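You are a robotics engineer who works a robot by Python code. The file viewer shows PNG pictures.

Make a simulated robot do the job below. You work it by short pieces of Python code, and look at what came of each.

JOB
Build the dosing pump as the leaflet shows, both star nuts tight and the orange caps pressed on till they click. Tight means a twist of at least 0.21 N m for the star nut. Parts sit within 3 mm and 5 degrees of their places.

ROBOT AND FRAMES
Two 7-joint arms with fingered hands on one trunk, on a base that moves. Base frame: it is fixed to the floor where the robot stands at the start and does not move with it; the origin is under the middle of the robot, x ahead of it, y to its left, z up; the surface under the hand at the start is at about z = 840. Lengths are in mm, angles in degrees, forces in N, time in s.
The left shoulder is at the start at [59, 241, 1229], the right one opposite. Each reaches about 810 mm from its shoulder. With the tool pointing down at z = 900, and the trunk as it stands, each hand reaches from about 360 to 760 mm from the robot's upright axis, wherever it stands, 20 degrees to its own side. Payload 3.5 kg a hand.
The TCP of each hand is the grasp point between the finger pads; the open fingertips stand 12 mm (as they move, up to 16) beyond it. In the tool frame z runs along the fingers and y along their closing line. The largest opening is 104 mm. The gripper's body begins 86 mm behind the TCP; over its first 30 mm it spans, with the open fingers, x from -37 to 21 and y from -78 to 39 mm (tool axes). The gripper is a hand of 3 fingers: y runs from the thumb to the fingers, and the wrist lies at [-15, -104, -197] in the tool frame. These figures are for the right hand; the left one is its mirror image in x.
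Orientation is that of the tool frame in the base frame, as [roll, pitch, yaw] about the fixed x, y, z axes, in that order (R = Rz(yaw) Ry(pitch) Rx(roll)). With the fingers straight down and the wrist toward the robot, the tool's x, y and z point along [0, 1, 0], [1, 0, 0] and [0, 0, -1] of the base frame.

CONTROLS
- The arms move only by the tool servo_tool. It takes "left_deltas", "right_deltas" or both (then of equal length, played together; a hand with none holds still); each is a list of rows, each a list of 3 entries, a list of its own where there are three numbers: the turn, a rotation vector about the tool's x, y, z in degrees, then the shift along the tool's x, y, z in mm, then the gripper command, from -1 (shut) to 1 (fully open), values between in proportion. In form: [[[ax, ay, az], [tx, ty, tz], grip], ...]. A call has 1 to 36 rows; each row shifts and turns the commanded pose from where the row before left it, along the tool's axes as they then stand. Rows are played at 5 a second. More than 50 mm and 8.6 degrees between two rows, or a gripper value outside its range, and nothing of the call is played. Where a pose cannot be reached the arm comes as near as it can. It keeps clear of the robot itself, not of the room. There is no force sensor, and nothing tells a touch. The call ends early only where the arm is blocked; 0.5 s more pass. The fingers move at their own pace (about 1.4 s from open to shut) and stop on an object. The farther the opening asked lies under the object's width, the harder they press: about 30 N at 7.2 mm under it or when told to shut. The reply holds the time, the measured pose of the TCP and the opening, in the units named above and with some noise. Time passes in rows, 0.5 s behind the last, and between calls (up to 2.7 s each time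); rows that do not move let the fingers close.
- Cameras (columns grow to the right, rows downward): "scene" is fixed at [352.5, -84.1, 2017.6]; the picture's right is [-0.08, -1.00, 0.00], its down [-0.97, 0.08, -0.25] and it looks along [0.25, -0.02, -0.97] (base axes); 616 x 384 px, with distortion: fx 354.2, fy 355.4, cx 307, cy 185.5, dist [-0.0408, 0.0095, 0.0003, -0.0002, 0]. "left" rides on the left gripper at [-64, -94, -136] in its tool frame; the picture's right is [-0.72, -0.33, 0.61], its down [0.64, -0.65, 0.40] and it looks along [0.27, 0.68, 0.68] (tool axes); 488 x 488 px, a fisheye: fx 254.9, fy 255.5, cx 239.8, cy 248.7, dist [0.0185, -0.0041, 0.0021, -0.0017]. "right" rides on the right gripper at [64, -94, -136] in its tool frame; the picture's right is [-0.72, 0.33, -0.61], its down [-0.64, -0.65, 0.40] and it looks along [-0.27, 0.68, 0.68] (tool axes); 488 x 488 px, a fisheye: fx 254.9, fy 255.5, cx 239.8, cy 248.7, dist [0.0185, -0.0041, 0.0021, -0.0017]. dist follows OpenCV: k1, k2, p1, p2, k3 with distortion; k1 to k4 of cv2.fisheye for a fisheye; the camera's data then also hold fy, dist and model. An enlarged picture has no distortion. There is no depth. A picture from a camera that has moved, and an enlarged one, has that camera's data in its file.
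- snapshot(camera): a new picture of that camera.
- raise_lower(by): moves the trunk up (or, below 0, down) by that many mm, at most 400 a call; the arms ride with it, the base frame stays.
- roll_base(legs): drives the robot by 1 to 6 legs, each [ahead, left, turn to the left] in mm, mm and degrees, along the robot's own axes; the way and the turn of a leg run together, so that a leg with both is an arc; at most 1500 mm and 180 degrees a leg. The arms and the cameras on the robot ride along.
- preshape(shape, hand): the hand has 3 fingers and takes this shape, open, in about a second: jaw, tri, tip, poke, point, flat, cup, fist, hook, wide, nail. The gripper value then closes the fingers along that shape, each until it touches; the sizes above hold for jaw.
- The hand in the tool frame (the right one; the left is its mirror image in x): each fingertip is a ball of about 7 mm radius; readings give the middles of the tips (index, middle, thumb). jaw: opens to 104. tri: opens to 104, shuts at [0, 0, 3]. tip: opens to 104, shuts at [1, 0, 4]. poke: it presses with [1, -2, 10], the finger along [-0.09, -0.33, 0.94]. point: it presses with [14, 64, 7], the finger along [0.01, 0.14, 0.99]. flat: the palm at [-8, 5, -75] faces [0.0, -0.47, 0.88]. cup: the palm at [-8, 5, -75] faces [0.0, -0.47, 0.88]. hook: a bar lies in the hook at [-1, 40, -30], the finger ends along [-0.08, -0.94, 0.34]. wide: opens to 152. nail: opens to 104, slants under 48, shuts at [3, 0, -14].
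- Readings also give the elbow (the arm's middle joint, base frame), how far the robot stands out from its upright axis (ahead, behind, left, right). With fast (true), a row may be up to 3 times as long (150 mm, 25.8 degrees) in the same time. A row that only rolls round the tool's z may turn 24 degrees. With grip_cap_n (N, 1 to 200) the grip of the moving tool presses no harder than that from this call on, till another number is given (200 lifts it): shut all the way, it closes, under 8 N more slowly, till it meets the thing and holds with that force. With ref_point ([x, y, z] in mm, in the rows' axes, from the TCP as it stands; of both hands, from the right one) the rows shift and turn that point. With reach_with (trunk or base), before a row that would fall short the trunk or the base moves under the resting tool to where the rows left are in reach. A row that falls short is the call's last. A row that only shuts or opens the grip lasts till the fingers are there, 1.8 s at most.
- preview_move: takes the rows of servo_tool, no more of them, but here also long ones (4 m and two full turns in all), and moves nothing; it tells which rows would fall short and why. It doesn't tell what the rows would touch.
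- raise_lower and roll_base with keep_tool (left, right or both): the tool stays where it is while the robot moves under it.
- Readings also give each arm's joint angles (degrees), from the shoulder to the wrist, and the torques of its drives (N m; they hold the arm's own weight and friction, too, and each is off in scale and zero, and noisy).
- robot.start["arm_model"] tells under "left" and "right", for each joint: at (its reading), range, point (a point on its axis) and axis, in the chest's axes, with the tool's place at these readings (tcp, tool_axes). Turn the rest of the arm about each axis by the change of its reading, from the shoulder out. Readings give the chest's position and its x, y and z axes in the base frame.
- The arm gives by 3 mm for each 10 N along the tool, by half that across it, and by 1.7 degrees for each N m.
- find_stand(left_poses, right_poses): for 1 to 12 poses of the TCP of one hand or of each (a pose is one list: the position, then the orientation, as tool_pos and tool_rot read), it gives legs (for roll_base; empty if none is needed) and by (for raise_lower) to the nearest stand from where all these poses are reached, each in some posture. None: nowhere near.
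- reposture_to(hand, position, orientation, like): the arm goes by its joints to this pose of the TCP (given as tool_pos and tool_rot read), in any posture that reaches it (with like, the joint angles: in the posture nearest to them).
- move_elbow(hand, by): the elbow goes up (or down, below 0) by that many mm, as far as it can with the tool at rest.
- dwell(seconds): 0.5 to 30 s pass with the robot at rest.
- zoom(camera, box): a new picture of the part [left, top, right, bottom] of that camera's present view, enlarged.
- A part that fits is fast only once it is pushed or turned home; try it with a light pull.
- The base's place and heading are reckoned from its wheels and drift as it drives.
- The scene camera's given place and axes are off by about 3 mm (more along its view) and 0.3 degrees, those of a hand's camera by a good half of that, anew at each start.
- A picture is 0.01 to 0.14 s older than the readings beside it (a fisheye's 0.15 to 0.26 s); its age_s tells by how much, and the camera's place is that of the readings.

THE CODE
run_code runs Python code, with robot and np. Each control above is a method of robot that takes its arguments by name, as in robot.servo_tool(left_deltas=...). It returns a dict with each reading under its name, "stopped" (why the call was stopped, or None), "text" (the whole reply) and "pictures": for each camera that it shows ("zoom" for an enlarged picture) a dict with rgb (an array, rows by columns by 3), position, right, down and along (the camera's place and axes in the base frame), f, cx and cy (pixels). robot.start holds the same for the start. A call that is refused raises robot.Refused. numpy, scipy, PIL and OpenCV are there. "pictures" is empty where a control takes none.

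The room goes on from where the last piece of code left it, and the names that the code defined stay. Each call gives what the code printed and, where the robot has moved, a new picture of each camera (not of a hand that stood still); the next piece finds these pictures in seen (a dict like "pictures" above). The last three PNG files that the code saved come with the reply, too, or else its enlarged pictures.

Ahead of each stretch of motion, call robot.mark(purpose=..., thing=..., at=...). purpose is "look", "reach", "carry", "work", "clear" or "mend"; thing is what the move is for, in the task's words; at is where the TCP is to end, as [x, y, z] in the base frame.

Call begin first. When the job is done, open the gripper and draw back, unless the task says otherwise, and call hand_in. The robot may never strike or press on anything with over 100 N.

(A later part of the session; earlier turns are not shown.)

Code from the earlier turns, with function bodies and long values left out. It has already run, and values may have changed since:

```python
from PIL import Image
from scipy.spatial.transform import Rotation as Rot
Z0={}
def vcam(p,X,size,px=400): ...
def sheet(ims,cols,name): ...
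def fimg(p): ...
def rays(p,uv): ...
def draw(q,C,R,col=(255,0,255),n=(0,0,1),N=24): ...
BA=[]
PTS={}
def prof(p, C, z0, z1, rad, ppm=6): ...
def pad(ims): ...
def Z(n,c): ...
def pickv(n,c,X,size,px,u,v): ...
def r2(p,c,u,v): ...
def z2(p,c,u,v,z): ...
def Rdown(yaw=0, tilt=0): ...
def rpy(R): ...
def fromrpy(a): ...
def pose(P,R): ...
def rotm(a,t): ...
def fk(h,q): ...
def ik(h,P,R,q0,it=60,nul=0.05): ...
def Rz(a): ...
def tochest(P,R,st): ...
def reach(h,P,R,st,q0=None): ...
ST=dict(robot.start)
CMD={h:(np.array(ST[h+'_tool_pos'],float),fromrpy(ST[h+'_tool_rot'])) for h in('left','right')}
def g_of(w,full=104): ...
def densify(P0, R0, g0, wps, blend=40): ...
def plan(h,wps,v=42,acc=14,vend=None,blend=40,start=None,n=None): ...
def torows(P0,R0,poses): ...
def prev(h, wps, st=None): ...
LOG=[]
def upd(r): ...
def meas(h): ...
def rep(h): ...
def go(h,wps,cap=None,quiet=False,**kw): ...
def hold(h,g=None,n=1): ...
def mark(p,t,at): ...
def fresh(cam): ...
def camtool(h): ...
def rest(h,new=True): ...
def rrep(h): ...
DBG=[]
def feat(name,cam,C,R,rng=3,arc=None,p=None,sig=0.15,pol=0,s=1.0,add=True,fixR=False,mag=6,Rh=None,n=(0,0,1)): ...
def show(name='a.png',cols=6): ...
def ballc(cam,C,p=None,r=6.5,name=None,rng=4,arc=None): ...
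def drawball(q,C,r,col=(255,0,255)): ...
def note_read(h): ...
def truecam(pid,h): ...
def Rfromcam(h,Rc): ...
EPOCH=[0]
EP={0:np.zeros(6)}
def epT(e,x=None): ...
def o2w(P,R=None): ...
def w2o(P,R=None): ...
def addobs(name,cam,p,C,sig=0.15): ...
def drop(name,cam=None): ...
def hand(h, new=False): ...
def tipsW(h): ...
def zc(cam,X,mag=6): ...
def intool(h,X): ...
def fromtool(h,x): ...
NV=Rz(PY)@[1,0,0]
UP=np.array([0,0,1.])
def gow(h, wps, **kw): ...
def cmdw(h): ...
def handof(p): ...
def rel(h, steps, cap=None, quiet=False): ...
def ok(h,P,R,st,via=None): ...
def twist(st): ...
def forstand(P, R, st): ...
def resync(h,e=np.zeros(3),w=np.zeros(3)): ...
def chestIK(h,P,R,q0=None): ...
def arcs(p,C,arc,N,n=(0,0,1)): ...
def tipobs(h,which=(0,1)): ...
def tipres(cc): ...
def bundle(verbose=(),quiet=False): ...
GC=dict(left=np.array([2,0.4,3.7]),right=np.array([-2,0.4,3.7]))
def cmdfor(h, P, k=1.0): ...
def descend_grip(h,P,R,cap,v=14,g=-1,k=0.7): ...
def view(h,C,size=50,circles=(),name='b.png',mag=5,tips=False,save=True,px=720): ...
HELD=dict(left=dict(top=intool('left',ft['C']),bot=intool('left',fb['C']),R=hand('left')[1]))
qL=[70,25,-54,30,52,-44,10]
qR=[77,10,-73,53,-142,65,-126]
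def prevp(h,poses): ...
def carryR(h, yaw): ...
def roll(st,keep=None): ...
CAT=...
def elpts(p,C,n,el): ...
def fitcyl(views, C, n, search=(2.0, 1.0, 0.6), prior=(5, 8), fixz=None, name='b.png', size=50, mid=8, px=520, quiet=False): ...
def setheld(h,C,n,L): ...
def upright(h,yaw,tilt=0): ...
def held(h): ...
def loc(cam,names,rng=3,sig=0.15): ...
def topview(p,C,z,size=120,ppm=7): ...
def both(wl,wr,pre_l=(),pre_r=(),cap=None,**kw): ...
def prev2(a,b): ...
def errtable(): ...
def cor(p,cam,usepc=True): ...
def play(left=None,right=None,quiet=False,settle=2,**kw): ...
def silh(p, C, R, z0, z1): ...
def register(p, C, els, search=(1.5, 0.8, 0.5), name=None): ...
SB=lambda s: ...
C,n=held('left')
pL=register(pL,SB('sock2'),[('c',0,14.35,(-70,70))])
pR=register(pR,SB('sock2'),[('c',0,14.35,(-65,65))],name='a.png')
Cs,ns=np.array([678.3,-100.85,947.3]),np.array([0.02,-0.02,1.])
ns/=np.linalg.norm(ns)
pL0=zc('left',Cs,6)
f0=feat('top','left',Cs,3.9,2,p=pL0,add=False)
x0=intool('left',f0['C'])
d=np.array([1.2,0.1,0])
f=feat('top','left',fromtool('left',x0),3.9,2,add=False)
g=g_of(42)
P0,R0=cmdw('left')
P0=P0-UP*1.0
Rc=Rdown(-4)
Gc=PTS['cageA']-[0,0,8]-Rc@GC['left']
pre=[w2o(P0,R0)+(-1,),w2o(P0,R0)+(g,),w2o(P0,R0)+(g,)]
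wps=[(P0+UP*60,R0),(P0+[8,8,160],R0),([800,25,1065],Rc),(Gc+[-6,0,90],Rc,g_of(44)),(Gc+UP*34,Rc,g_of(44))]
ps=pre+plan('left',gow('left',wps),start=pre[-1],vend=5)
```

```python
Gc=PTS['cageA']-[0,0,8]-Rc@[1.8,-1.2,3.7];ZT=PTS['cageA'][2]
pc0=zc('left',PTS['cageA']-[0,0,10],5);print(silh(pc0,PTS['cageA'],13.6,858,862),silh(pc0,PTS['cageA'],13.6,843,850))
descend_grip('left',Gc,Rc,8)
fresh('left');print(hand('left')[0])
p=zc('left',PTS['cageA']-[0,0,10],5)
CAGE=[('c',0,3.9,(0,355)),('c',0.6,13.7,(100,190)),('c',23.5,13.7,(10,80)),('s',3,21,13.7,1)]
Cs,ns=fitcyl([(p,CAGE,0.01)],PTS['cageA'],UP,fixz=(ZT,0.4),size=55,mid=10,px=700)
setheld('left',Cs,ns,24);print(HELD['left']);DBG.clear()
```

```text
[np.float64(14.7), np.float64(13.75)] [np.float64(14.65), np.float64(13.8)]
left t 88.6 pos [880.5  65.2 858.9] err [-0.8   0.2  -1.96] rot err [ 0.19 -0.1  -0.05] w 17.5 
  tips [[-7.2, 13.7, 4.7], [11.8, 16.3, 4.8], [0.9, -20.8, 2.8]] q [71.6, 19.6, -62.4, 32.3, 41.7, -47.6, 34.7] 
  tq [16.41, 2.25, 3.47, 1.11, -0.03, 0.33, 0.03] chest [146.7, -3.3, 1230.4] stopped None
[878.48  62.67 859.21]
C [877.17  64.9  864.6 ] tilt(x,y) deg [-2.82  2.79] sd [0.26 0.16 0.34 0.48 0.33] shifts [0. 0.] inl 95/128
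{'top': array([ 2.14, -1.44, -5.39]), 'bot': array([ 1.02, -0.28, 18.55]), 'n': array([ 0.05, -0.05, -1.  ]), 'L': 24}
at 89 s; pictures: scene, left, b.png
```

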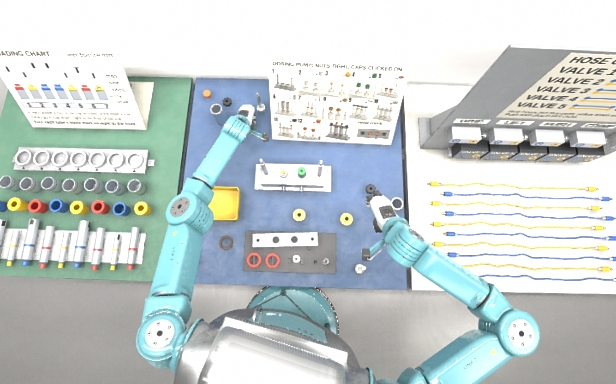

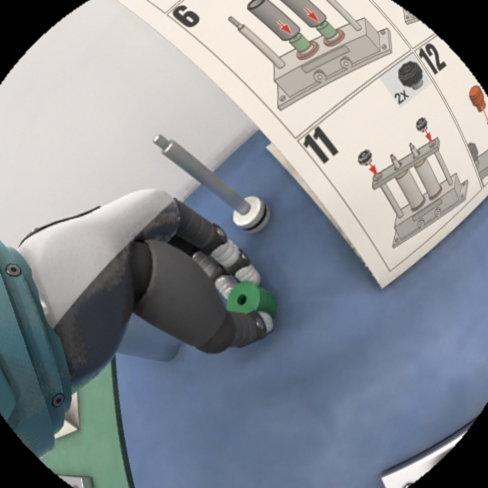

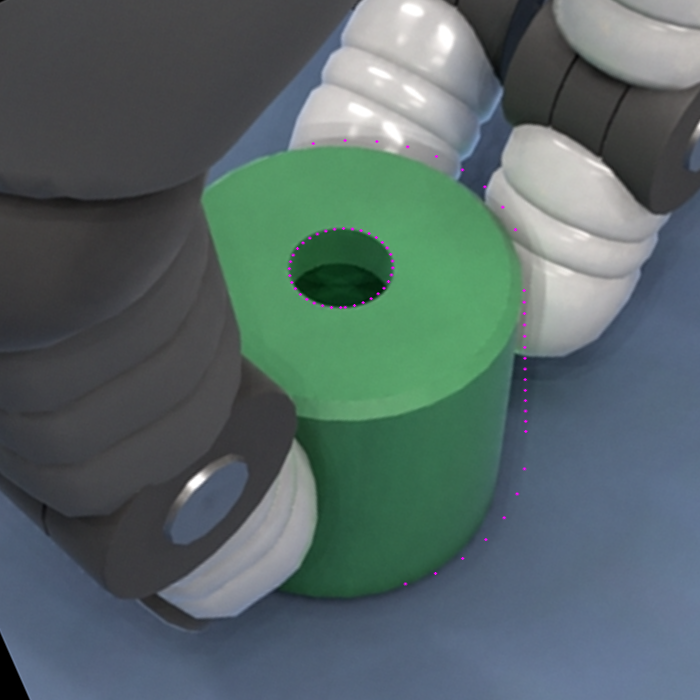

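```python
CAGE=[('c',0,3.9,(0,355)),('c',0.8,13.8,(100,190)),('c',23.4,13.8,(10,80)),('s',3,21,13.85,1)]
f=feat('top','left',PTS['cageA'],3.9,4,p=p,add=False);DBG.clear()
Cs,ns=fitcyl([(p,CAGE,0.01)],f['C'],UP,search=(0.8,0.6,0.5),fixz=(ZT,0.4),size=55,mid=10,px=500,name='c.png')
setheld('left',Cs,UP*0.5+ns*0.5,24);print(HELD['left'])
P0,R0=cmdw('left');Rp=Rdown(-12);T=PTS['seat1']+[0,0,11]-Rp@HELD['left']['bot']
wps=[(P0+[-4,0,70],R0),([790,20,1070],Rp),([T[0]+8,T[1]+4,1085],Rp),(T+UP*50,Rp),(T,Rp)]
ps=plan('left',gow('left',wps),vend=5);print(prevp('left',ps))
mark('carry','second green valve cage',T-UP*19)
play(left=ps)
for c in('left','right'):fresh(c)
loc('right',['glandA','cage2','nutB'],3);loc('left',['glandA','cage2'],3)
bundle([],True);DBG.clear()
C,n=held('left');pL=zc('left',C-[0,0,20],5);pR=zc('right',C-[0,0,20],6)
pL=register(pL,SB('sock1'),[('c',0,14.35,(-70,70))]);pR=register(pR,SB('sock1'),[('c',0,14.35,(-65,65))])
Cs,ns=fitcyl([(pL,CAGE,0.01),(pR,[('c',0,3.9,(0,355)),('c',0.8,13.8,(100,190)),('c',23.4,13.8,(-40,80)),('s',12,21,13.85,1)],0.15)],C,n,search=(1.5,0.8,0.5),size=70,mid=18,px=700)
print('pred',C,'bottom',Cs-24*ns,PTS['seat1'],PTS['sock1'])
```

```text
top       left  [877.13  64.89 864.69] R 3.92 rms 0.04 n 72/72
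C [876.65  64.57 865.29] tilt(x,y) deg [ 2.9  -1.14] sd [0.24 0.15 0.31 0.38 0.27] shifts [-0. -0.] inl 125/130
{'top': array([ 1.78, -1.93, -6.08]), 'bot': array([ 1.94, -2.65, 17.9 ]), 'n': array([-0.01,  0.03, -1.  ]), 'L': 24}
every row is in reach
left t 92.5 pos [693.  -40.8 940.6] err [3.24 0.55 0.22] rot err [ 0.09 -0.   -0.25] w 16.6 
  tips [[-6.8, 14.4, 3.8], [10.9, 15.3, 4.6], [-0.6, -19.9, 4.0]] q [68.2, 32.3, -69.5, 98.9, 33.1, -83.7, 68.0] 
  tq [13.51, 1.58, 6.5, 0.98, -0.37, 0.08, 0.07] chest [146.5, -4.0, 1230.9] stopped None
glandA    right [549.64 -82.65 864.53] R 7.05 rms 0.05 n 72/72
cage2     right [ 679.69 -100.77  927.37] R 3.79 rms 0.09 n 72/72
nutB      right [ 619.9  -329.55  861.64] R 4.17 rms 0.05 n 72/72
glandA    left  [550.91 -82.3  864.53] R 7.04 rms 0.06 n 72/72
cage2     left  [ 680.5  -100.87  927.37] R 3.94 rms 0.05 n 66/70
epoch [-2.34 -1.9   0.07 -0.    0.02 -0.15]
last pose corr [-0.2   0.38 -0.52 -0.02  0.   -0.02]
  reg left [-0.39 -0.14 -0.25]
  reg right [-0.51 -0.33 -0.74]
C [687.59 -40.75 947.38] tilt(x,y) deg [ 1.02 -0.95] sd [0.22 0.1  0.27 0.27 0.21] shifts [ 0.    0.    0.16 -0.12] inl 248/256
pred [688.43 -40.3  946.84] bottom [687.16 -40.35 923.38] [685.28 -41.07 911.49] [685.61 -40.87 903.47]
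at 93 s; pictures: scene, left, c.png, b.png
```

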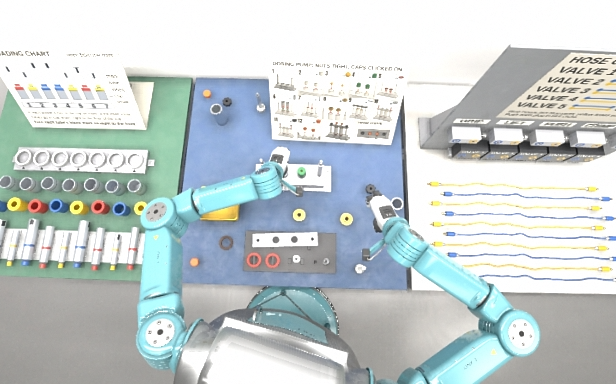

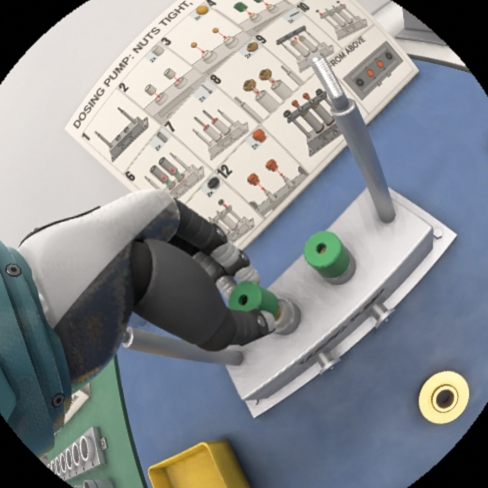

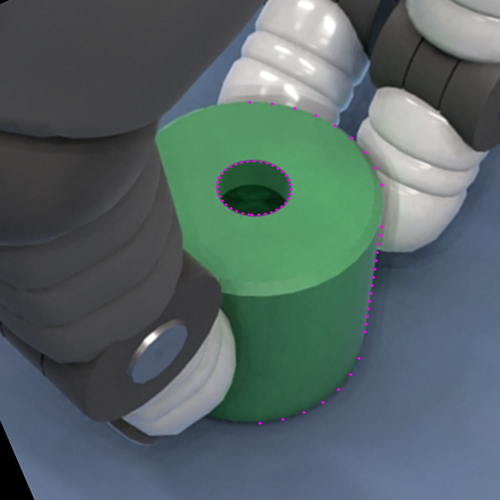

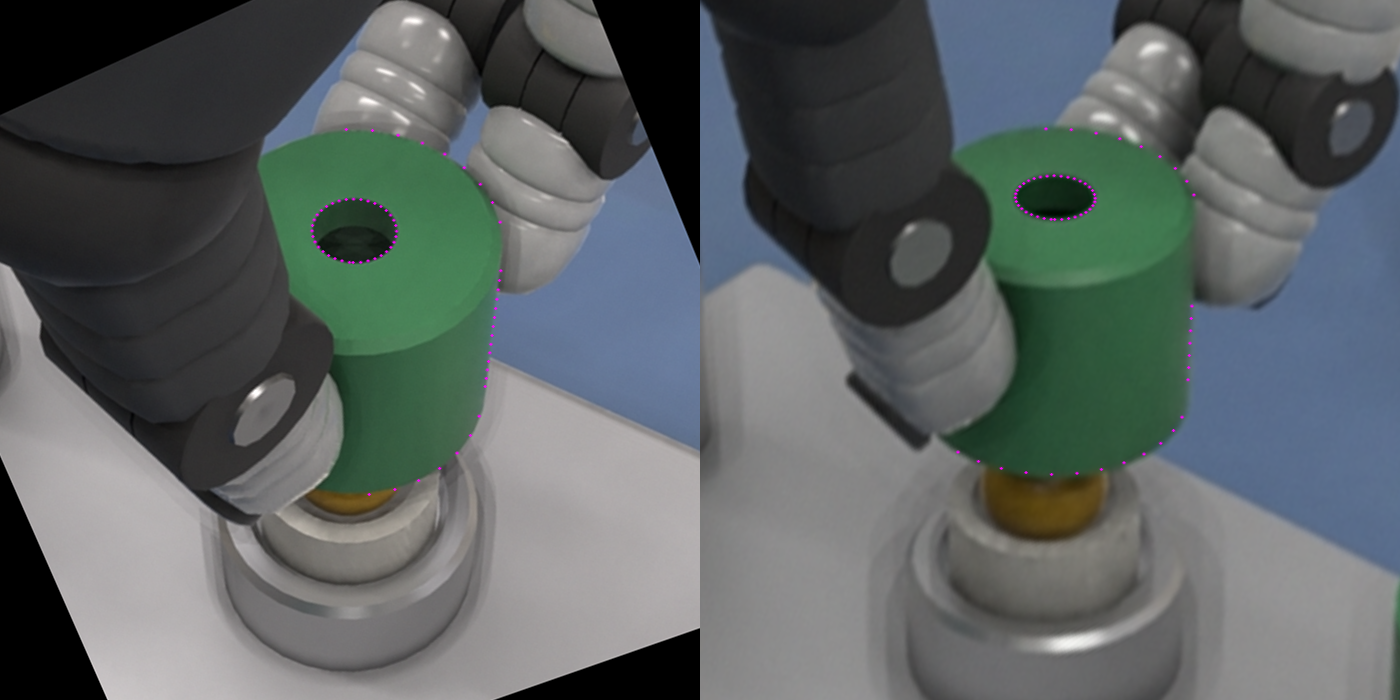

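```python
setheld('left',np.array([688.1,-40.6,947.0]),UP,24)
d=np.array([-2.5,-0.4,0])
rel('left',[d*0.7+[0,0,-2],d+[0,0,-5],d+[0,0,-8],d+[0,0,-9.5]])
fresh('left');loc('left',['glandA','cage2'],3);bundle([],True);DBG.clear()
C,n=held('left');print(C)
```

```text
left t 93.8 pos [687.4 -41.  930.1] err [ 0.14  0.75 -0.78] rot err [ 0.09 -0.   -0.25] w 16.7 
  tips [[-6.8, 14.4, 3.8], [10.9, 15.3, 4.6], [-0.1, -19.7, 4.0]] q [67.0, 32.2, -70.0, 99.4, 31.8, -83.4, 68.9] 
  tq [13.44, 2.09, 6.27, 0.95, -0.37, 0.15, -0.01] chest [146.5, -4.0, 1230.9] stopped None
glandA    left  [550.97 -81.61 864.49] R 7.02 rms 0.06 n 72/72
cage2     left  [ 680.12 -100.15  927.42] R 3.93 rms 0.05 n 66/71
epoch [-2.35 -1.91  0.09 -0.    0.02 -0.15]
last pose corr [-0.04 -0.23 -0.79 -0.01  0.   -0.02]
[682.68 -41.63 937.14]
at 94 s; pictures: scene, left, 539_zoom.png, 540_zoom.png
```

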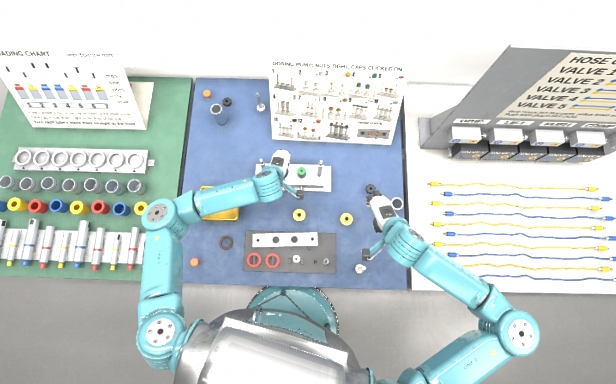

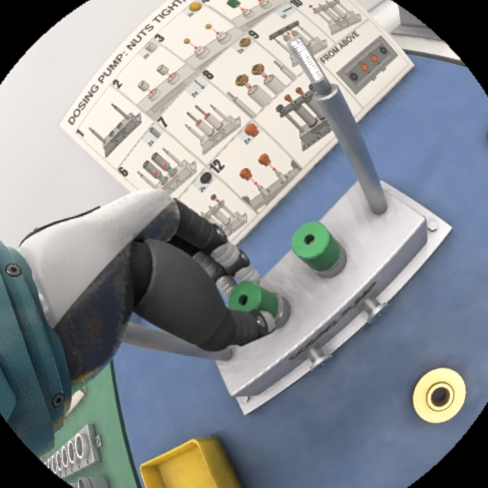

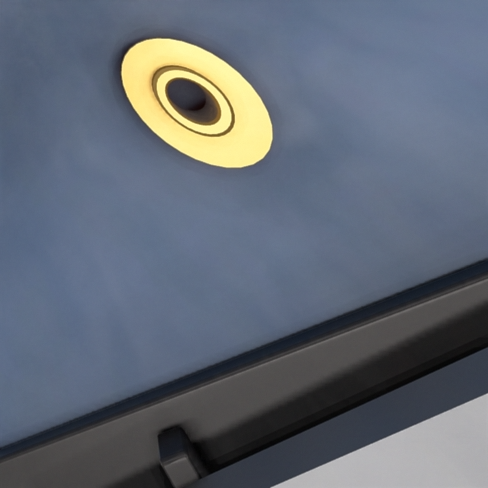

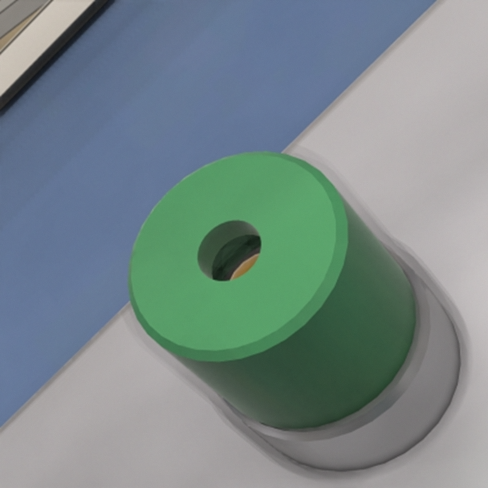

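```python
P1=meas('left')[0]
rel('left',[[2.6,0.6,0]]);print('moved',meas('left')[0]-P1)
fresh('left');loc('left',['glandA','cage2'],3);bundle([],True);DBG.clear()
C,n=held('left');print(C)
_=view('left',PTS['sock1']+[0,0,12],60,[(C,3.9),(PTS['sock1']-[0,0,12],14.3,(255,0,0))])
```

```text
left t 94.6 pos [689.4 -40.4 932.2] err [-0.46  0.75  1.32] rot err [ 0.09 -0.   -0.25] w 16.7 
  tips [[-6.8, 14.4, 3.8], [10.9, 15.3, 4.6], [-0.1, -19.7, 4.0]] q [67.1, 32.2, -69.8, 98.9, 32.1, -83.0, 68.4] 
  tq [13.75, 2.31, 6.38, 0.95, -0.35, 0.11, 0.01] chest [146.4, -4.1, 1230.9] stopped None
moved [2.  0.6 2.1]
glandA    left  [549.87 -82.13 864.48] R 7.12 rms 0.06 n 72/72
cage2     left  [ 680.93 -100.89  927.45] R 3.98 rms 0.08 n 67/70
epoch [-2.36 -1.91  0.07 -0.    0.02 -0.15]
last pose corr [ 0.5   0.56  0.89 -0.01 -0.   -0.01]
[685.7  -40.76 937.41]
at 95 s; pictures: scene, left, b.png
```

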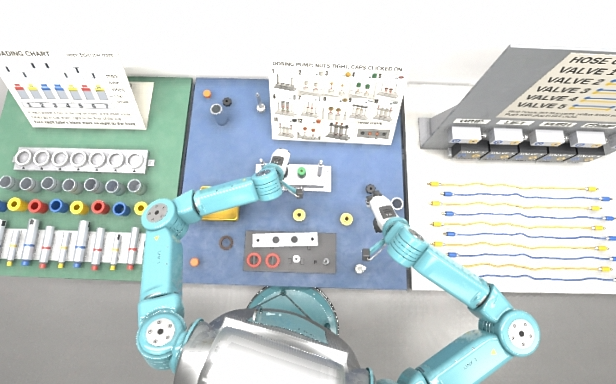

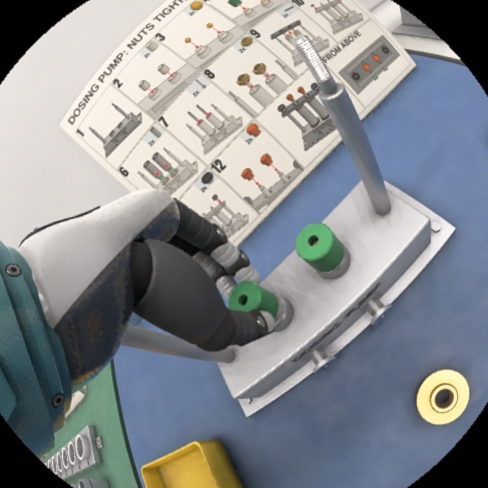

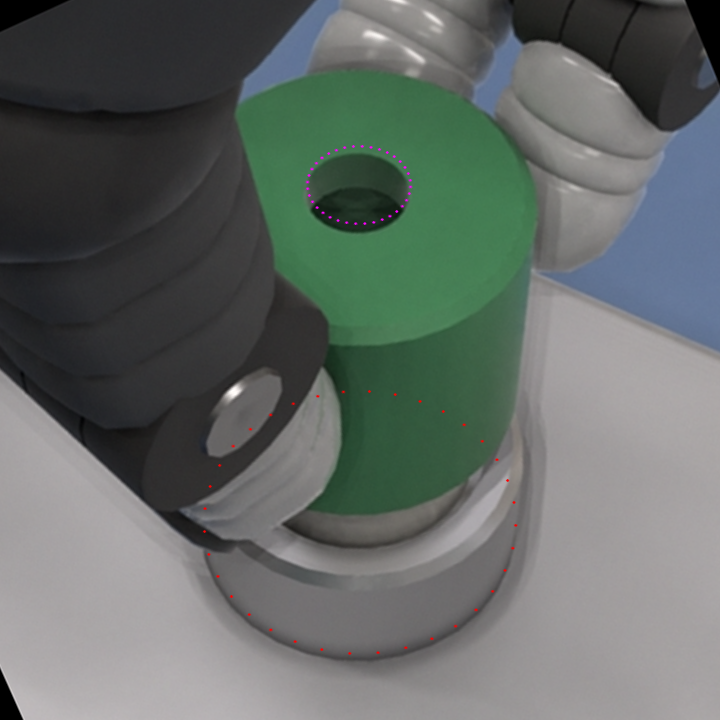

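```python
Cc=np.array(ST['chest position']);CRc=np.array(ST['chest axes']).T
for l in [l for l in LOG if l[0]=='left'][-9:]:
    P=CRc@fk('left',l[3])[0]+Cc;print(l[1][0],'read-cmd',l[2][0]-l[1][0],'fk-cmd',P-l[1][0])
rel('left',[[0,0,-2.5],[0,0,-5],[0,0,-7.5],[0,0,-9.3],[0,0,-10]])
fresh('left');loc('left',['glandA','cage2'],3);bundle([],True);DBG.clear()
C,n=held('left');print(C)
_=view('left',PTS['sock1']+[0,0,12],60,[(C,3.9),(PTS['sock1']-[0,0,12],14.3,(255,0,0))])
```

```text
[802.9  150.39 896.89] read-cmd [ 0.   -0.59 -0.49] fk-cmd [ 0.5  -0.74  0.45]
[802.41 150.94 860.12] read-cmd [1.69 0.56 0.98] fk-cmd [ 1.1   1.6  -0.26]
[ 683.28 -100.51  941.53] read-cmd [ 0.32 -1.49  0.57] fk-cmd [-0.18 -0.01 -0.3 ]
[ 684.49 -100.4   921.53] read-cmd [ 0.21 -0.5   1.67] fk-cmd [0.29 0.32 0.77]
[881.08  64.69 894.27] read-cmd [2.42 0.51 0.03] fk-cmd [1.55 0.11 1.87]
[881.3   65.   860.86] read-cmd [-0.8   0.2  -1.96] fk-cmd [-0.34  0.24 -0.33]
[689.76 -41.35 940.38] read-cmd [3.24 0.55 0.22] fk-cmd [2.62 1.14 0.06]
[687.26 -41.75 930.88] read-cmd [ 0.14  0.75 -0.78] fk-cmd [-0.2   0.77 -0.14]
[689.86 -41.15 930.88] read-cmd [-0.46  0.75  1.32] fk-cmd [-0.45  0.24  0.43]
left t 96.1 pos [689.9 -40.2 923.5] err [0.04 0.95 2.62] rot err [ 0.09 -0.   -0.25] w 17.0 
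  tips [[-6.8, 14.4, 3.8], [10.9, 15.3, 4.6], [0.3, -19.5, 3.1]] q [66.2, 32.1, -70.2, 98.3, 31.1, -82.0, 68.6] 
  tq [13.19, 2.42, 6.35, 1.1, -0.35, 0.15, 0.02] chest [146.5, -4.0, 1230.9] stopped None
glandA    left  [550.83 -81.6  864.51] R 7.10 rms 0.06 n 72/72
cage2     left  [ 681.08 -100.43  927.52] R 3.95 rms 0.07 n 66/71
epoch [-2.37 -1.92  0.06  0.    0.02 -0.15]
last pose corr [ 0.61  0.26 -0.13 -0.02  0.   -0.03]
[685.67 -41.14 929.08]
at 96 s; pictures: scene, left, b.png
```

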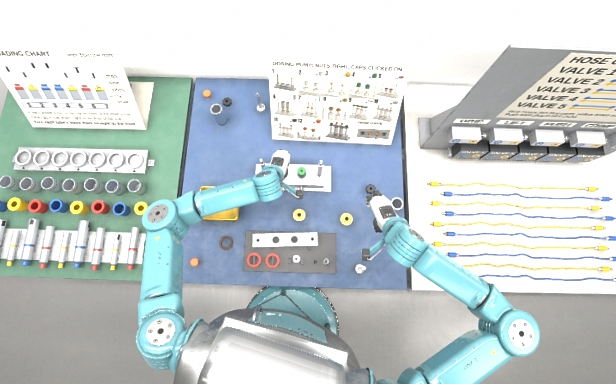

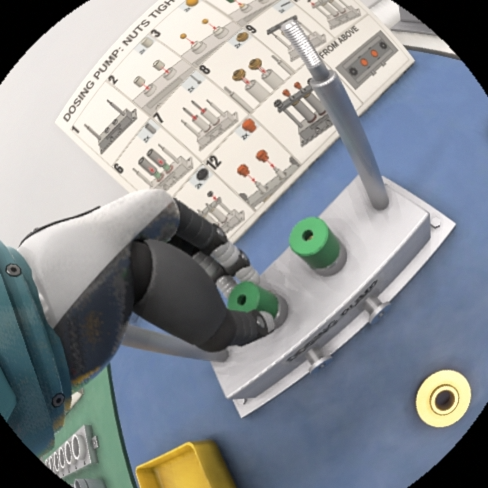

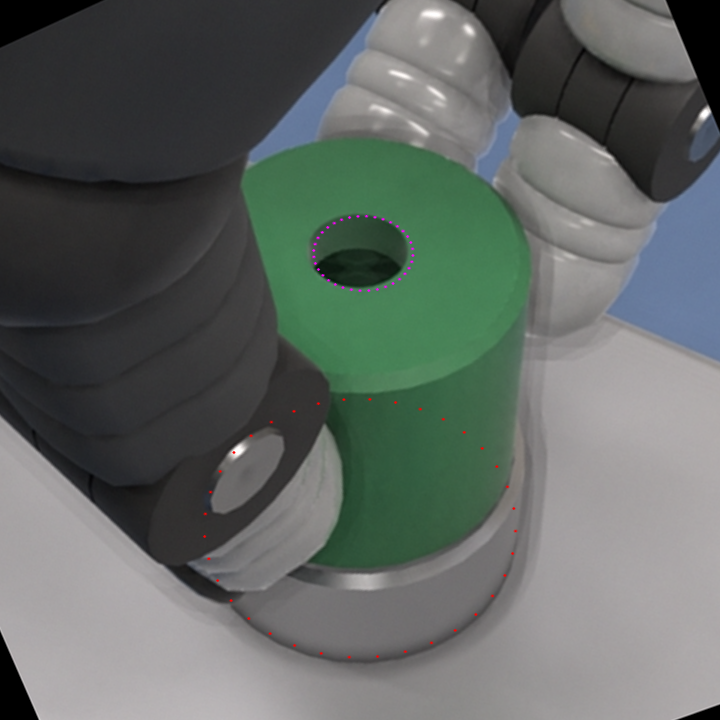

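```python
def fkpos(h): return np.array(ST['chest axes']).T@fk(h,ST[h+'_joint angles'])[0]+np.array(ST['chest position'])
def rep(h):
    P,R=meas(h);Pc,Rc=CMD[h]
    print(h,'t',ST['time'],'pos',P,'err',P-Pc,'fkerr',fkpos(h)-Pc,'rot',np.degrees(Rot.from_matrix(R@Rc.T).as_rotvec()),'w',ST[h+'_width'],'\n  tips',ST[h+'_fingertips'],'q',ST[h+'_joint angles'],'\n  tq',ST[h+'_joint torques'],'stopped',ST['stopped'])
def forstand(P,R,st):
    # world pose wanted once the base is at st -> world pose to take now
    b=ST['robot x, y, heading'];bw=o2w([b[0],b[1],900]);Rb=Rz(b[2]+EP[EPOCH[0]][5]-st[2]);return Rb@(np.array(P,float)-[st[0],st[1],0])+[bw[0],bw[1],0],Rb@R
N1=(25,-25,-3)
for n,P,y in[('ring2',[410,15,858],-60),('ring1',[417,75,858],-65),('s2',[679,-100,903],-12),('s1',[686,-41,903],-12),('s2hi',[679,-100,1000],-12)]:
    print(n,ok('left',P,Rdown(y),N1),reach('left',P,Rdown(y),N1+(0,),qL)[0])
for n,P,y in[('barB',[549,-390,915],-5),('s2',[679,-100,975],-6),('s2hi',[679,-100,1150],-6)]:
    print(n,ok('right',P,Rdown(y),N1)[:40],reach('right',P,Rdown(y),N1+(0,),qR)[0])
g=g_of(42);P0,R0=cmdw('left')
Pl,Rl=forstand([430,20,1000],Rdown(-50),N1);Pr,Rr=forstand([530,-365,1060],Rdown(0),N1)
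a,b=both([(P0+UP*50,R0,g),(P0-NV*115+UP*75,R0,g_of(50)),(Pl,Rl,g_of(58))],[(Pr,Rr,g_of(58))],pre_l=hold('left',g,2))
print(Pl,Pr,prev2(a,b))
```

```text
ring2 ok [ 48.09  40.13 -71.   120.14  41.6  -59.07  17.7 ]
ring1 ok [ 46.98  50.79 -67.69 120.03  54.72 -52.1    1.78]
s2 ok [ 75.15 -10.96 -68.34  33.87  34.38 -56.17  40.72]
s1 ok [ 72.19   1.22 -66.69  48.93  34.66 -59.9   39.9 ]
s2hi ok [ 83.49  -6.88 -67.38  45.01  40.05 -68.65  41.68]
barB ok [  70.23   63.24  -78.48  101.75 -132.37   54.59 -128.21]
s2 ok [  91.22    7.66  -93.     59.74 -125.48   65.21 -115.63]
s2hi ok [ 107.65    5.6   -85.6    54.63 -113.21   78.34 -126.75]
[ 509.51  -66.27 1000.  ] [ 492.96 -463.7  1060.  ] every row is in reach
left
at 96 s; pictures: scene
```

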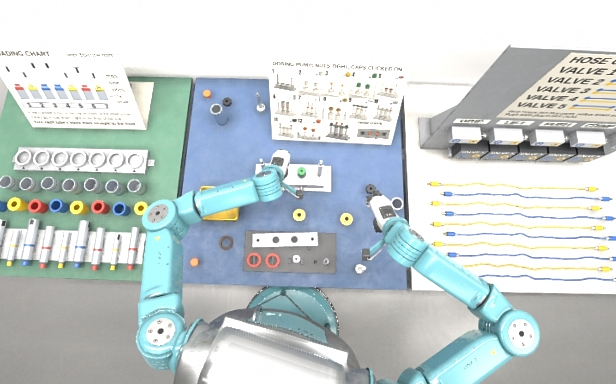

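```python
N1=(30,-28,-4)
Pl,Rl=forstand([428,18,990],Rdown(-50),N1)
pre=hold('left',g,2)
ps=pre+plan('left',gow('left',[(P0+UP*50,R0,g),(P0-NV*115+UP*70,R0,g_of(50)),(Pl,Rl,g_of(58))]),start=pre[-1])
print(prevp('left',ps))
mark('reach','red sealing ring',[410,15,858])
play(left=ps,settle=0)
r=roll(N1,'right');upd(robot.dwell(seconds=0.5))
for c in('left','right','scene'):fresh(c)
PTS['cage1']=PTS['sock1']+[0,0,24]
loc('scene',['cage1','bridgeR','bridgeL'],4);loc('right',['cage1','cage2','glandA','glandB','nutB'],8);loc('left',['wash1','glandA','glandB','bridgeR','cup1'][:4],8)
bundle(['cage1','cage2','bridgeR','bridgeL','wash1'],True);show()
```

```text
every row is in reach
left t 101.2 pos [507.5 -55.7 990.1] err [ 0.84 -0.99  0.19] fkerr [ 0.75 -0.3  -0.18] rot [ 0.04 -0.07  0.  ] w 58.2 
  tips [[-6.4, 34.8, 4.5], [11.3, 36.1, 3.7], [0.5, -37.3, 3.1]] q [70.0, 43.1, -70.7, 131.9, 53.3, -73.6, 38.5] 
  tq [10.82, 1.77, 5.93, 0.44, -0.22, 0.3, 0.06] stopped None
leg [-69.9 -52.5  15.9] -> [ 31.7 -28.8  -3.6] None 104.2
cage1     scene [686.25 -40.05 927.53] R 3.79 rms 0.13 n 72/72
bridgeR   scene [ 467.4  -118.5   865.61] R 5.08 rms 0.10 n 72/72
bridgeL   scene [478.47  57.89 865.22] R 5.27 rms 0.19 n 32/49
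   dropped
cage1     right [686.7  -39.69 927.53] R 3.74 rms 0.13 n 71/72
cage2     right [ 680.65 -100.5   927.6 ] R 3.80 rms 0.08 n 72/72
glandA    right [550.32 -81.68 864.54] R 7.06 rms 0.07 n 72/72
glandB    right [ 524.07 -236.98  856.51] R 20.10 rms 0.04 n 40/40
nutB      right [ 619.76 -329.33  861.62] R 4.16 rms 0.05 n 72/72
wash1     left  [409.86 -63.16 849.63] R 10.95 rms 0.04 n 68/72
glandA    left  [550.88 -82.67 864.54] R 7.09 rms 0.11 n 62/68
glandB    left  [ 525.04 -237.64  856.51] R 20.02 rms 0.08 n 40/40
bridgeR   left  [ 468.05 -119.18  865.61] R 5.22 rms 0.10 n 68/71
epoch [-2.31 -1.49 -0.12 -0.   -0.   -0.09]
bridgeR [ 467.38 -118.48  865.85] [0.77 0.61 0.96] [0.03 0.03]
cage1 [686.14 -40.02 927.57] [0.83 0.6  0.94] [0.05 0.05]
cage2 [ 680.12 -100.55  927.65] [0.81 0.59 0.89] [0.08 0.02 0.04 0.04 0.08 0.06]
wash1 [409.41 -62.77 849.58] [0.77 0.62 0.93] [0.02 0.04 0.02 0.06 0.03]
last pose corr [ 0.22 -0.   -0.26 -0.01  0.01  0.01]
at 105 s; pictures: scene, left, a.png
```

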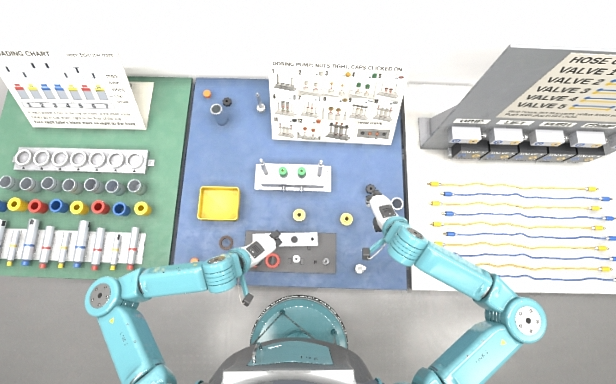

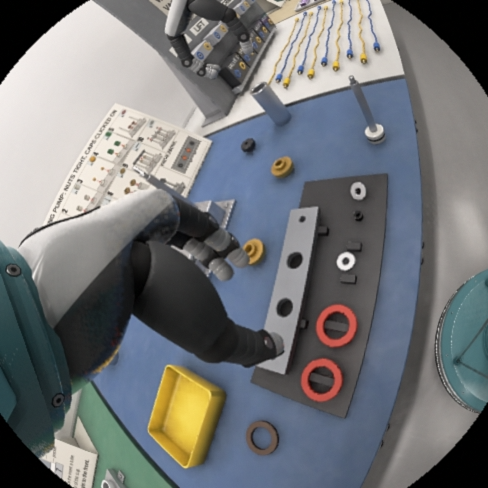

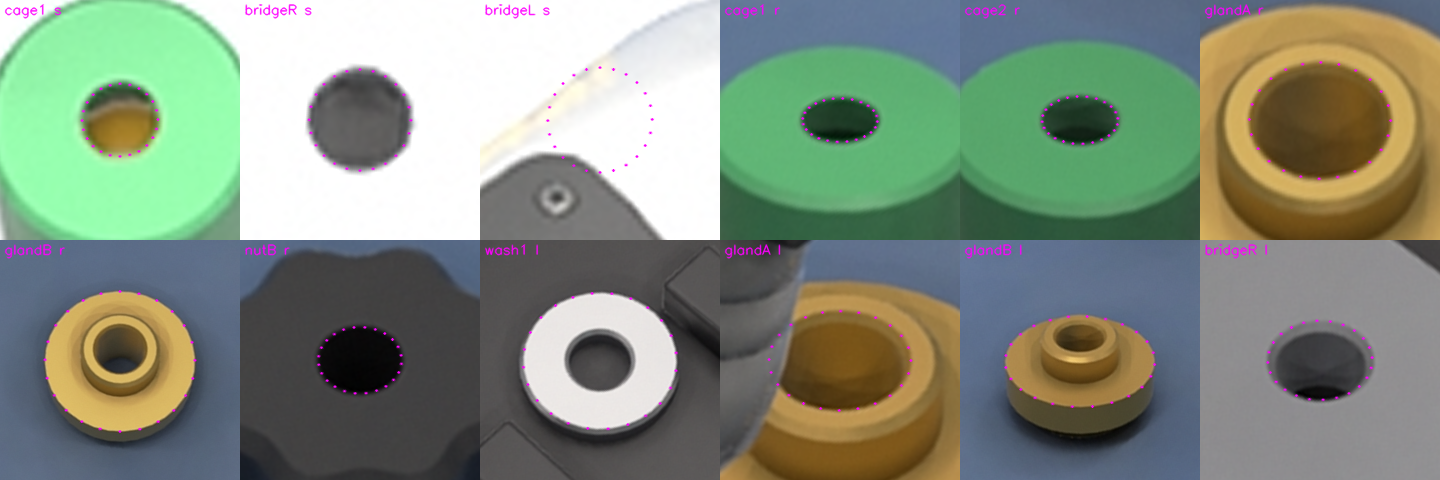

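```python
BA[:]=[b for b in BA if b['name'] not in('ring1','ring2')]
for n in('ring1','ring2'):
    feat(n,'scene',PTS[n],15.3,2,p=cor(Z0[n,'scene'],'scene'))
    feat(n,'left',PTS[n],15.3,3,mag=5)
bundle(['ring1','ring2'],True)
p=zc('left',PTS['ring2'],5)
feat('o','left',PTS['ring2'],22.5,0,p=p,add=False,arc=(100,260));feat('o','left',PTS['ring2'],22.5,0,p=p,add=False,arc=(-80,80));show()
pr_=zc('right',PTS['ring2'],6)
Image.fromarray(pad([prof(p,PTS['ring2'],790,920,30,6),vcam(p,PTS['ring2'],60,780)['rgb']])).save('b.png')
```

```text
ring1     scene [416.5   73.8  857.57] R 15.31 rms 0.15 n 67/72
ring1     left  [416.95  73.81 857.57] R 14.94 rms 0.08 n 68/72
ring2     scene [409.98  14.05 858.09] R 15.43 rms 0.17 n 67/72
ring2     left  [410.28  14.04 858.09] R 14.90 rms 0.07 n 71/72
epoch [-2.34 -1.51 -0.12 -0.   -0.   -0.08]
ring1 [416.43  73.64 858.81] [0.8  0.66 1.34] [0.01 0.01]
ring2 [409.97  14.05 858.76] [0.79 0.63 1.19] [0.04 0.04]
last pose corr [ 0.24 -0.01 -0.24 -0.01  0.01  0.01]
o         left  [409.86  14.07 858.76] R 23.05 rms 0.09 n 32/32
o         left  [410.1   14.04 858.76] R 23.03 rms 0.06 n 32/32
at 105 s; pictures: a.png, b.png
```

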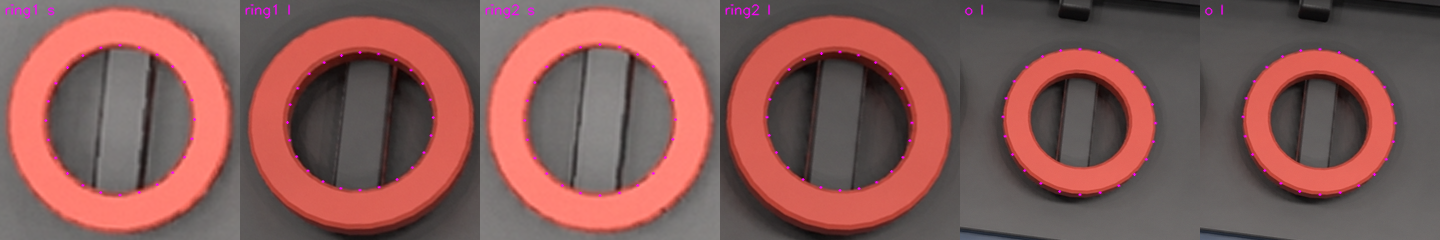

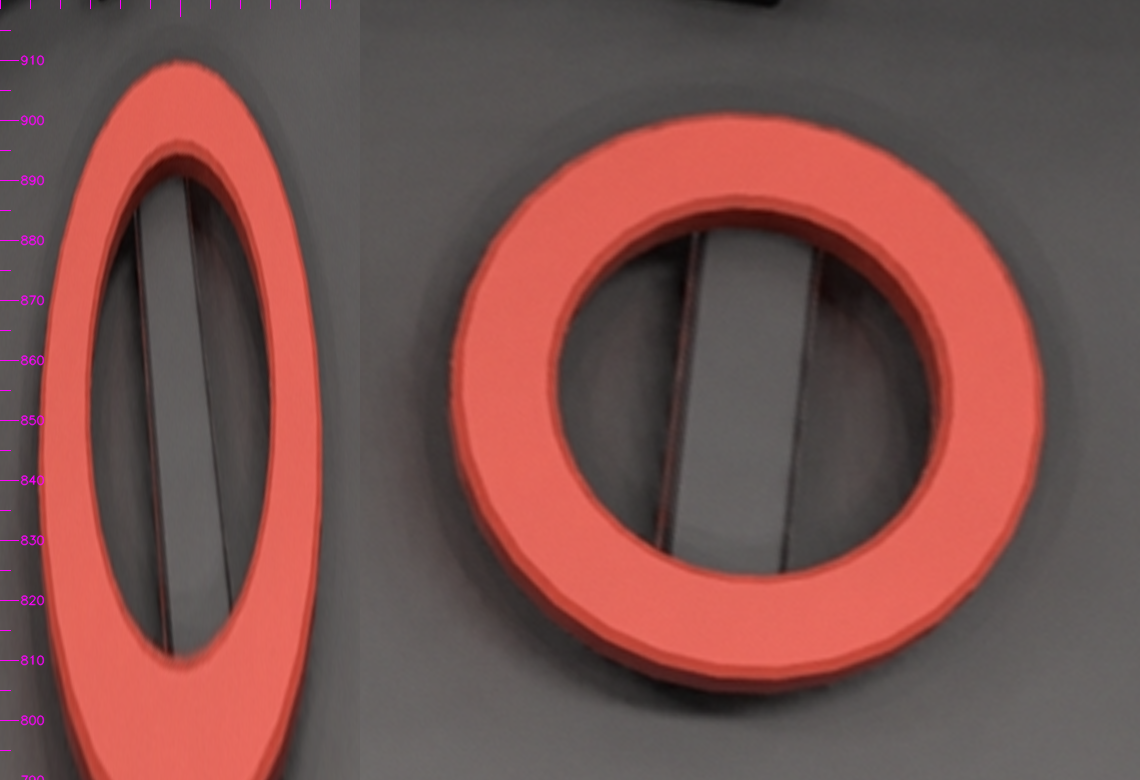

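```python
Rg=Rdown(-60);G=np.array([*PTS['ring2'][:2],858])-Rg@[2,-1,3.8]
ps=plan('left',gow('left',[(G+[0,0,75],Rg,g_of(58)),(G+[0,0,32],Rg,g_of(58))]),vend=5);print(prevp('left',ps+[w2o(G,Rg)+(0,)]))
play(left=ps,settle=3)
fresh('left');fresh('right');loc('left',['wash1','bridgeR','glandB'],3);bundle([],True);DBG.clear()
p=zc('left',PTS['ring2'],4);pR=zc('right',PTS['ring2'],6)
ims=[prof(p,PTS['ring2'],815,900,28,9),prof(pR,PTS['ring2'],815,900,28,9)]
Image.fromarray(pad(ims)).save('b.png')
for q in(p,pR):
    d=q['position']-PTS['ring2'];print(d,d[2]/np.hypot(*d[:2]))
print(hand('left')[0],cmdw('left')[0])
```

```text
every row is in reach
left t 106.8 pos [411.1  12.  893.9] err [ 0.11 -1.44 -0.03] fkerr [-0.05 -1.41  1.39] rot [ 0.22  0.01 -0.28] w 58.2 
  tips [[-6.4, 34.8, 4.5], [11.3, 36.1, 3.7], [0.5, -37.3, 3.1]] q [58.9, 43.5, -77.9, 126.1, 44.9, -59.9, 25.8] 
  tq [10.2, 2.41, 5.75, 1.5, -0.01, 0.4, 0.03] stopped None
wash1     left  [408.77 -62.73 849.63] R 10.89 rms 0.03 n 59/65
bridgeR   left  [ 466.33 -118.09  865.87] R 5.26 rms 0.10 n 55/63
glandB    left  [ 523.09 -235.68  856.58] R 19.90 rms 0.12 n 40/40
epoch [-2.26 -1.4  -0.06 -0.01 -0.   -0.08]
last pose corr [-0.42  0.07 -0.4   0.01 -0.01 -0.  ]
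[-102.85   45.42  171.07] 1.5214516093220545
[  -9.19 -248.56  318.24] 1.2794576783616842
[409.29  10.84 894.78] [408.81  12.3  893.86]
at 107 s; pictures: scene, left, b.png
```

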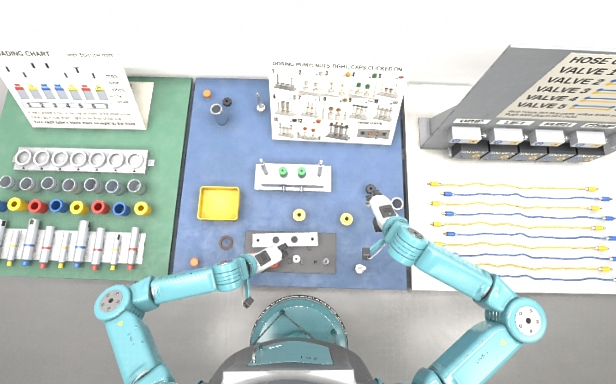

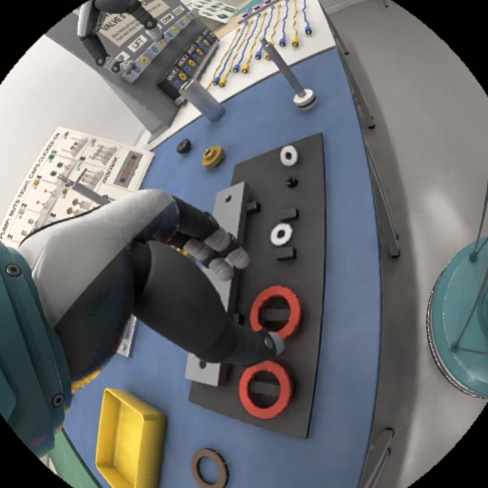

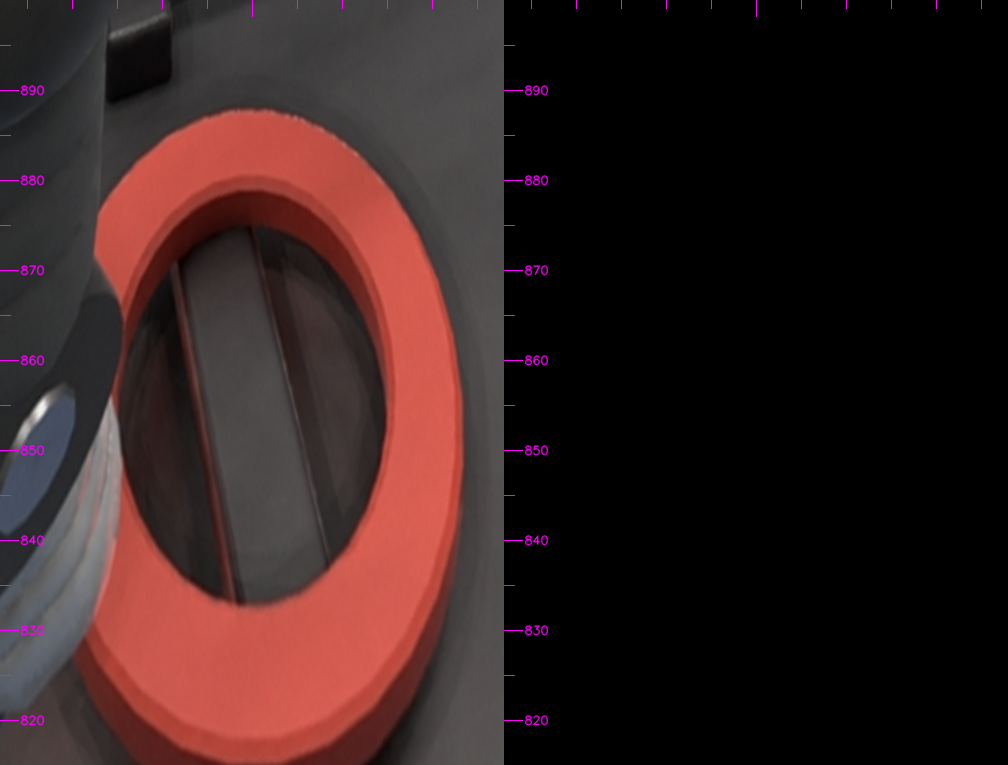

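```python
RC=PTS['ring2'].copy();RC[2]=859.7
G=RC-[0,0,2.7]-Rg@[2,-1,3.8]
descend_grip('left',G,Rg,8,k=0.8)
fresh('left');loc('left',['wash1','glandB','pistBtop'],3);bundle([],True);DBG.clear()
print(hand('left')[0],G)
p=zc('left',RC,4)
RING=[('c',0,15.8,(20,200)),('c',0,22.2,(10,110)),('c',5.3,15,(140,215)),('c',5.3,23,(15,75))]
f=feat('top','left',RC,15.3,4,p=p,add=False,arc=(20,200));DBG.clear()
Cs,ns=fitcyl([(p,RING,0.01)],f['C'],UP,search=(0.8,0.5,0.4),fixz=(859.7,0.4),size=75,mid=0,px=800)
setheld('left',Cs,ns,6);print(HELD['left'])
```

```text
left t 109.8 pos [410.6  13.8 860.4] err [ 0.11 -0.69  0.27] fkerr [-0.57 -1.17  0.69] rot [ 0.22  0.01 -0.28] w 35.3 
  tips [[-6.4, 23.8, 5.0], [10.5, 24.2, 3.7], [0.0, -29.3, 3.0]] q [54.9, 43.1, -79.5, 122.5, 40.8, -55.8, 24.5] 
  tq [9.52, 2.75, 5.6, 1.77, -0.01, 0.47, 0.01] stopped None
wash1     left  [409.26 -62.71 849.63] R 10.91 rms 0.04 n 61/65
glandB    left  [ 524.11 -236.67  856.56] R 19.89 rms 0.14 n 39/40
pistBtop not in view
epoch [-2.25 -1.38 -0.05 -0.   -0.   -0.07]
last pose corr [-0.07 -0.02  0.   -0.01 -0.01 -0.01]
[408.48  12.09 860.24] [408.7   12.17 860.8 ]
top       left  [409.54  14.9  859.7 ] R 14.57 rms 0.07 n 34/35
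C [409.48  14.9  859.78] tilt(x,y) deg [-1.52 -0.18] sd [0.26 0.2  0.37 0.31 0.67] shifts [-0. -0.] inl 59/79
{'top': array([ 2.26, -1.95,  0.47]), 'bot': array([ 2.4 , -1.88,  6.46]), 'n': array([-0.02, -0.01, -1.  ]), 'L': 6}
at 110 s; pictures: scene, left, b.png
```

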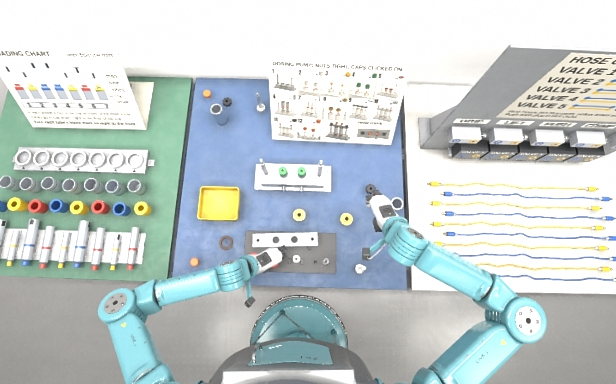

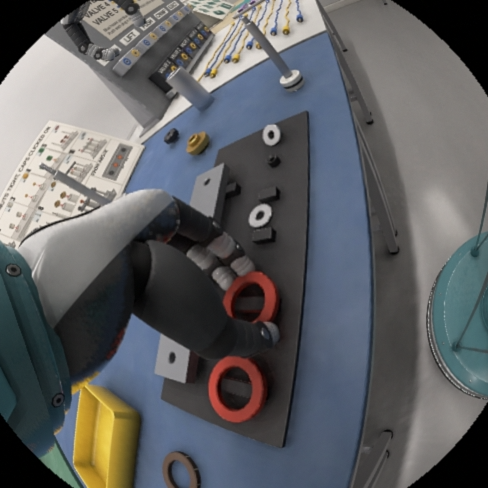

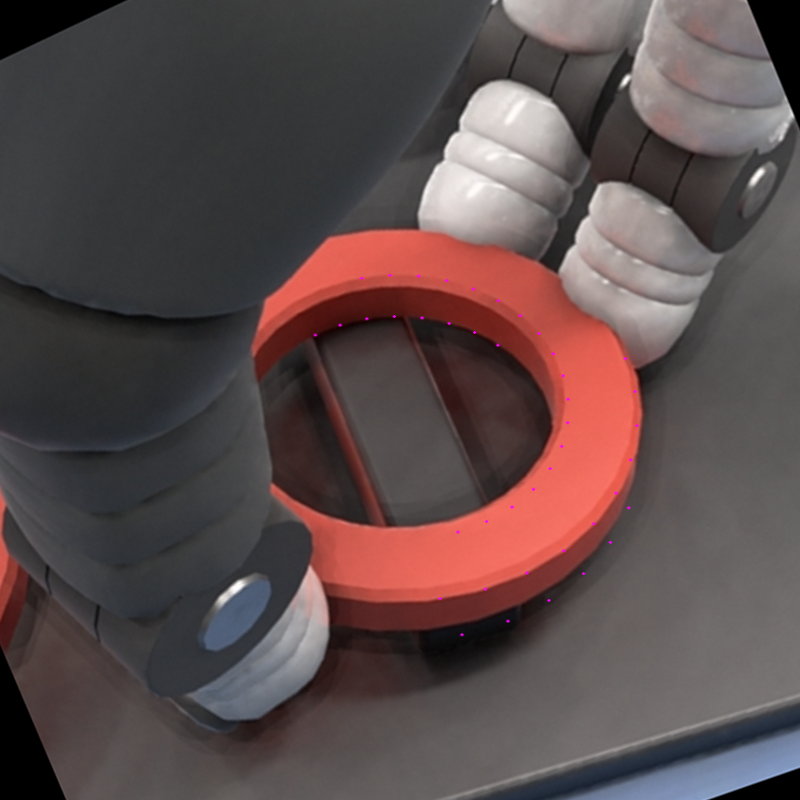

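```python
RING=[('c',0,15.8,(115,200)),('c',0.7,15.05,(-10,55)),('c',0,22.2,(5,100)),('c',0.7,22.95,(165,195)),('c',5.3,15,(140,215))]
Cs,ns=fitcyl([(p,RING,0.01)],Cs,UP,search=(0.6,0.4,0.4),fixz=(859.7,0.4),size=75,mid=0,px=500,name='c.png')
setheld('left',Cs,UP,6);print(HELD['left'])
P0,R0=cmdw('left');Rp=Rdown(-10);T=PTS['cage2']+[0,0,7]-Rp@HELD['left']['bot']
wps=[(P0+[0,0,55],R0),(T-NV*125+UP*25,Rp),(T+UP*22-NV*5,Rp),(T,Rp)]
ps=plan('left',gow('left',wps),vend=5);print(prevp('left',ps+[w2o(T-UP*38,Rp)+(-1,)]))
mark('carry','red sealing ring',T-UP*37)
play(left=ps,settle=4)
for c in('left','right'):fresh(c)
loc('right',['glandA','cage1','nutB'],3);loc('left',['glandA'],3)
bundle([],True);DBG.clear()
C,n=held('left');pL=zc('left',C-[0,0,15],4);pR=zc('right',C-[0,0,15],6)
pL=register(pL,SB('sock2'),[('c',0,14.35,(-40,70))]);pR=register(pR,SB('sock2'),[('c',0,14.35,(-65,65))])
Cs,ns=fitcyl([(pL,RING,0.01),(pR,[('c',0,15.8,(115,200)),('c',0.7,15.05,(-10,55)),('c',0,22.2,(5,100))],0.2)],C,n,search=(1.0,0.5,0.4),size=90,mid=15,px=750)
print('pred',C,'fit',Cs,PTS['cage2'],PTS['sock2'])
```

```text
C [409.8   14.18 859.66] tilt(x,y) deg [-0.64 -2.7 ] sd [0.27 0.2  0.38 0.34 0.57] shifts [0. 0.] inl 57/64
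{'top': array([ 2.18, -1.17,  0.59]), 'bot': array([ 2.18, -1.16,  6.59]), 'n': array([ 0., -0., -1.]), 'L': 6}
every row is in reach
left t 114.0 pos [ 683.3 -103.1  942.9] err [ 0.12 -1.69  1.62] fkerr [ 0.22 -1.55  1.7 ] rot [ 0.06 -0.22 -0.27] w 34.9 
  tips [[-5.6, 23.3, 4.8], [10.5, 24.2, 3.7], [0.0, -29.3, 3.0]] q [81.2, -5.4, -78.2, 44.5, 42.7, -62.0, 49.4] 
  tq [15.67, 0.09, 4.45, 0.38, -0.23, 0.3, 0.04] stopped None
glandA    right [550.49 -81.53 864.59] R 7.05 rms 0.06 n 72/72
cage1     right [686.74 -39.4  927.57] R 3.73 rms 0.12 n 72/72
nutB      right [ 620.18 -329.15  861.69] R 4.15 rms 0.05 n 72/72
glandA    left  [550.21 -82.27 864.59] R 7.00 rms 0.12 n 72/72
epoch [-2.19 -1.34 -0.13 -0.   -0.   -0.06]
last pose corr [-0.16  0.12 -0.02 -0.   -0.    0.  ]
  reg left [-0.55 -0.5  -0.44]
  reg right [-0.52 -0.53 -0.76]
C [ 680.36 -100.87  942.11] tilt(x,y) deg [ 2.4  -2.42] sd [0.49 0.16 0.61 0.34 0.44] shifts [-0.   -0.   -0.23  0.07] inl 65/90
pred [ 680.56 -101.78  941.67] fit [ 680.36 -100.87  942.11] [ 680.14 -100.57  927.64] [ 679.07 -100.49  903.74]
at 114 s; pictures: scene, left, c.png, b.png
```

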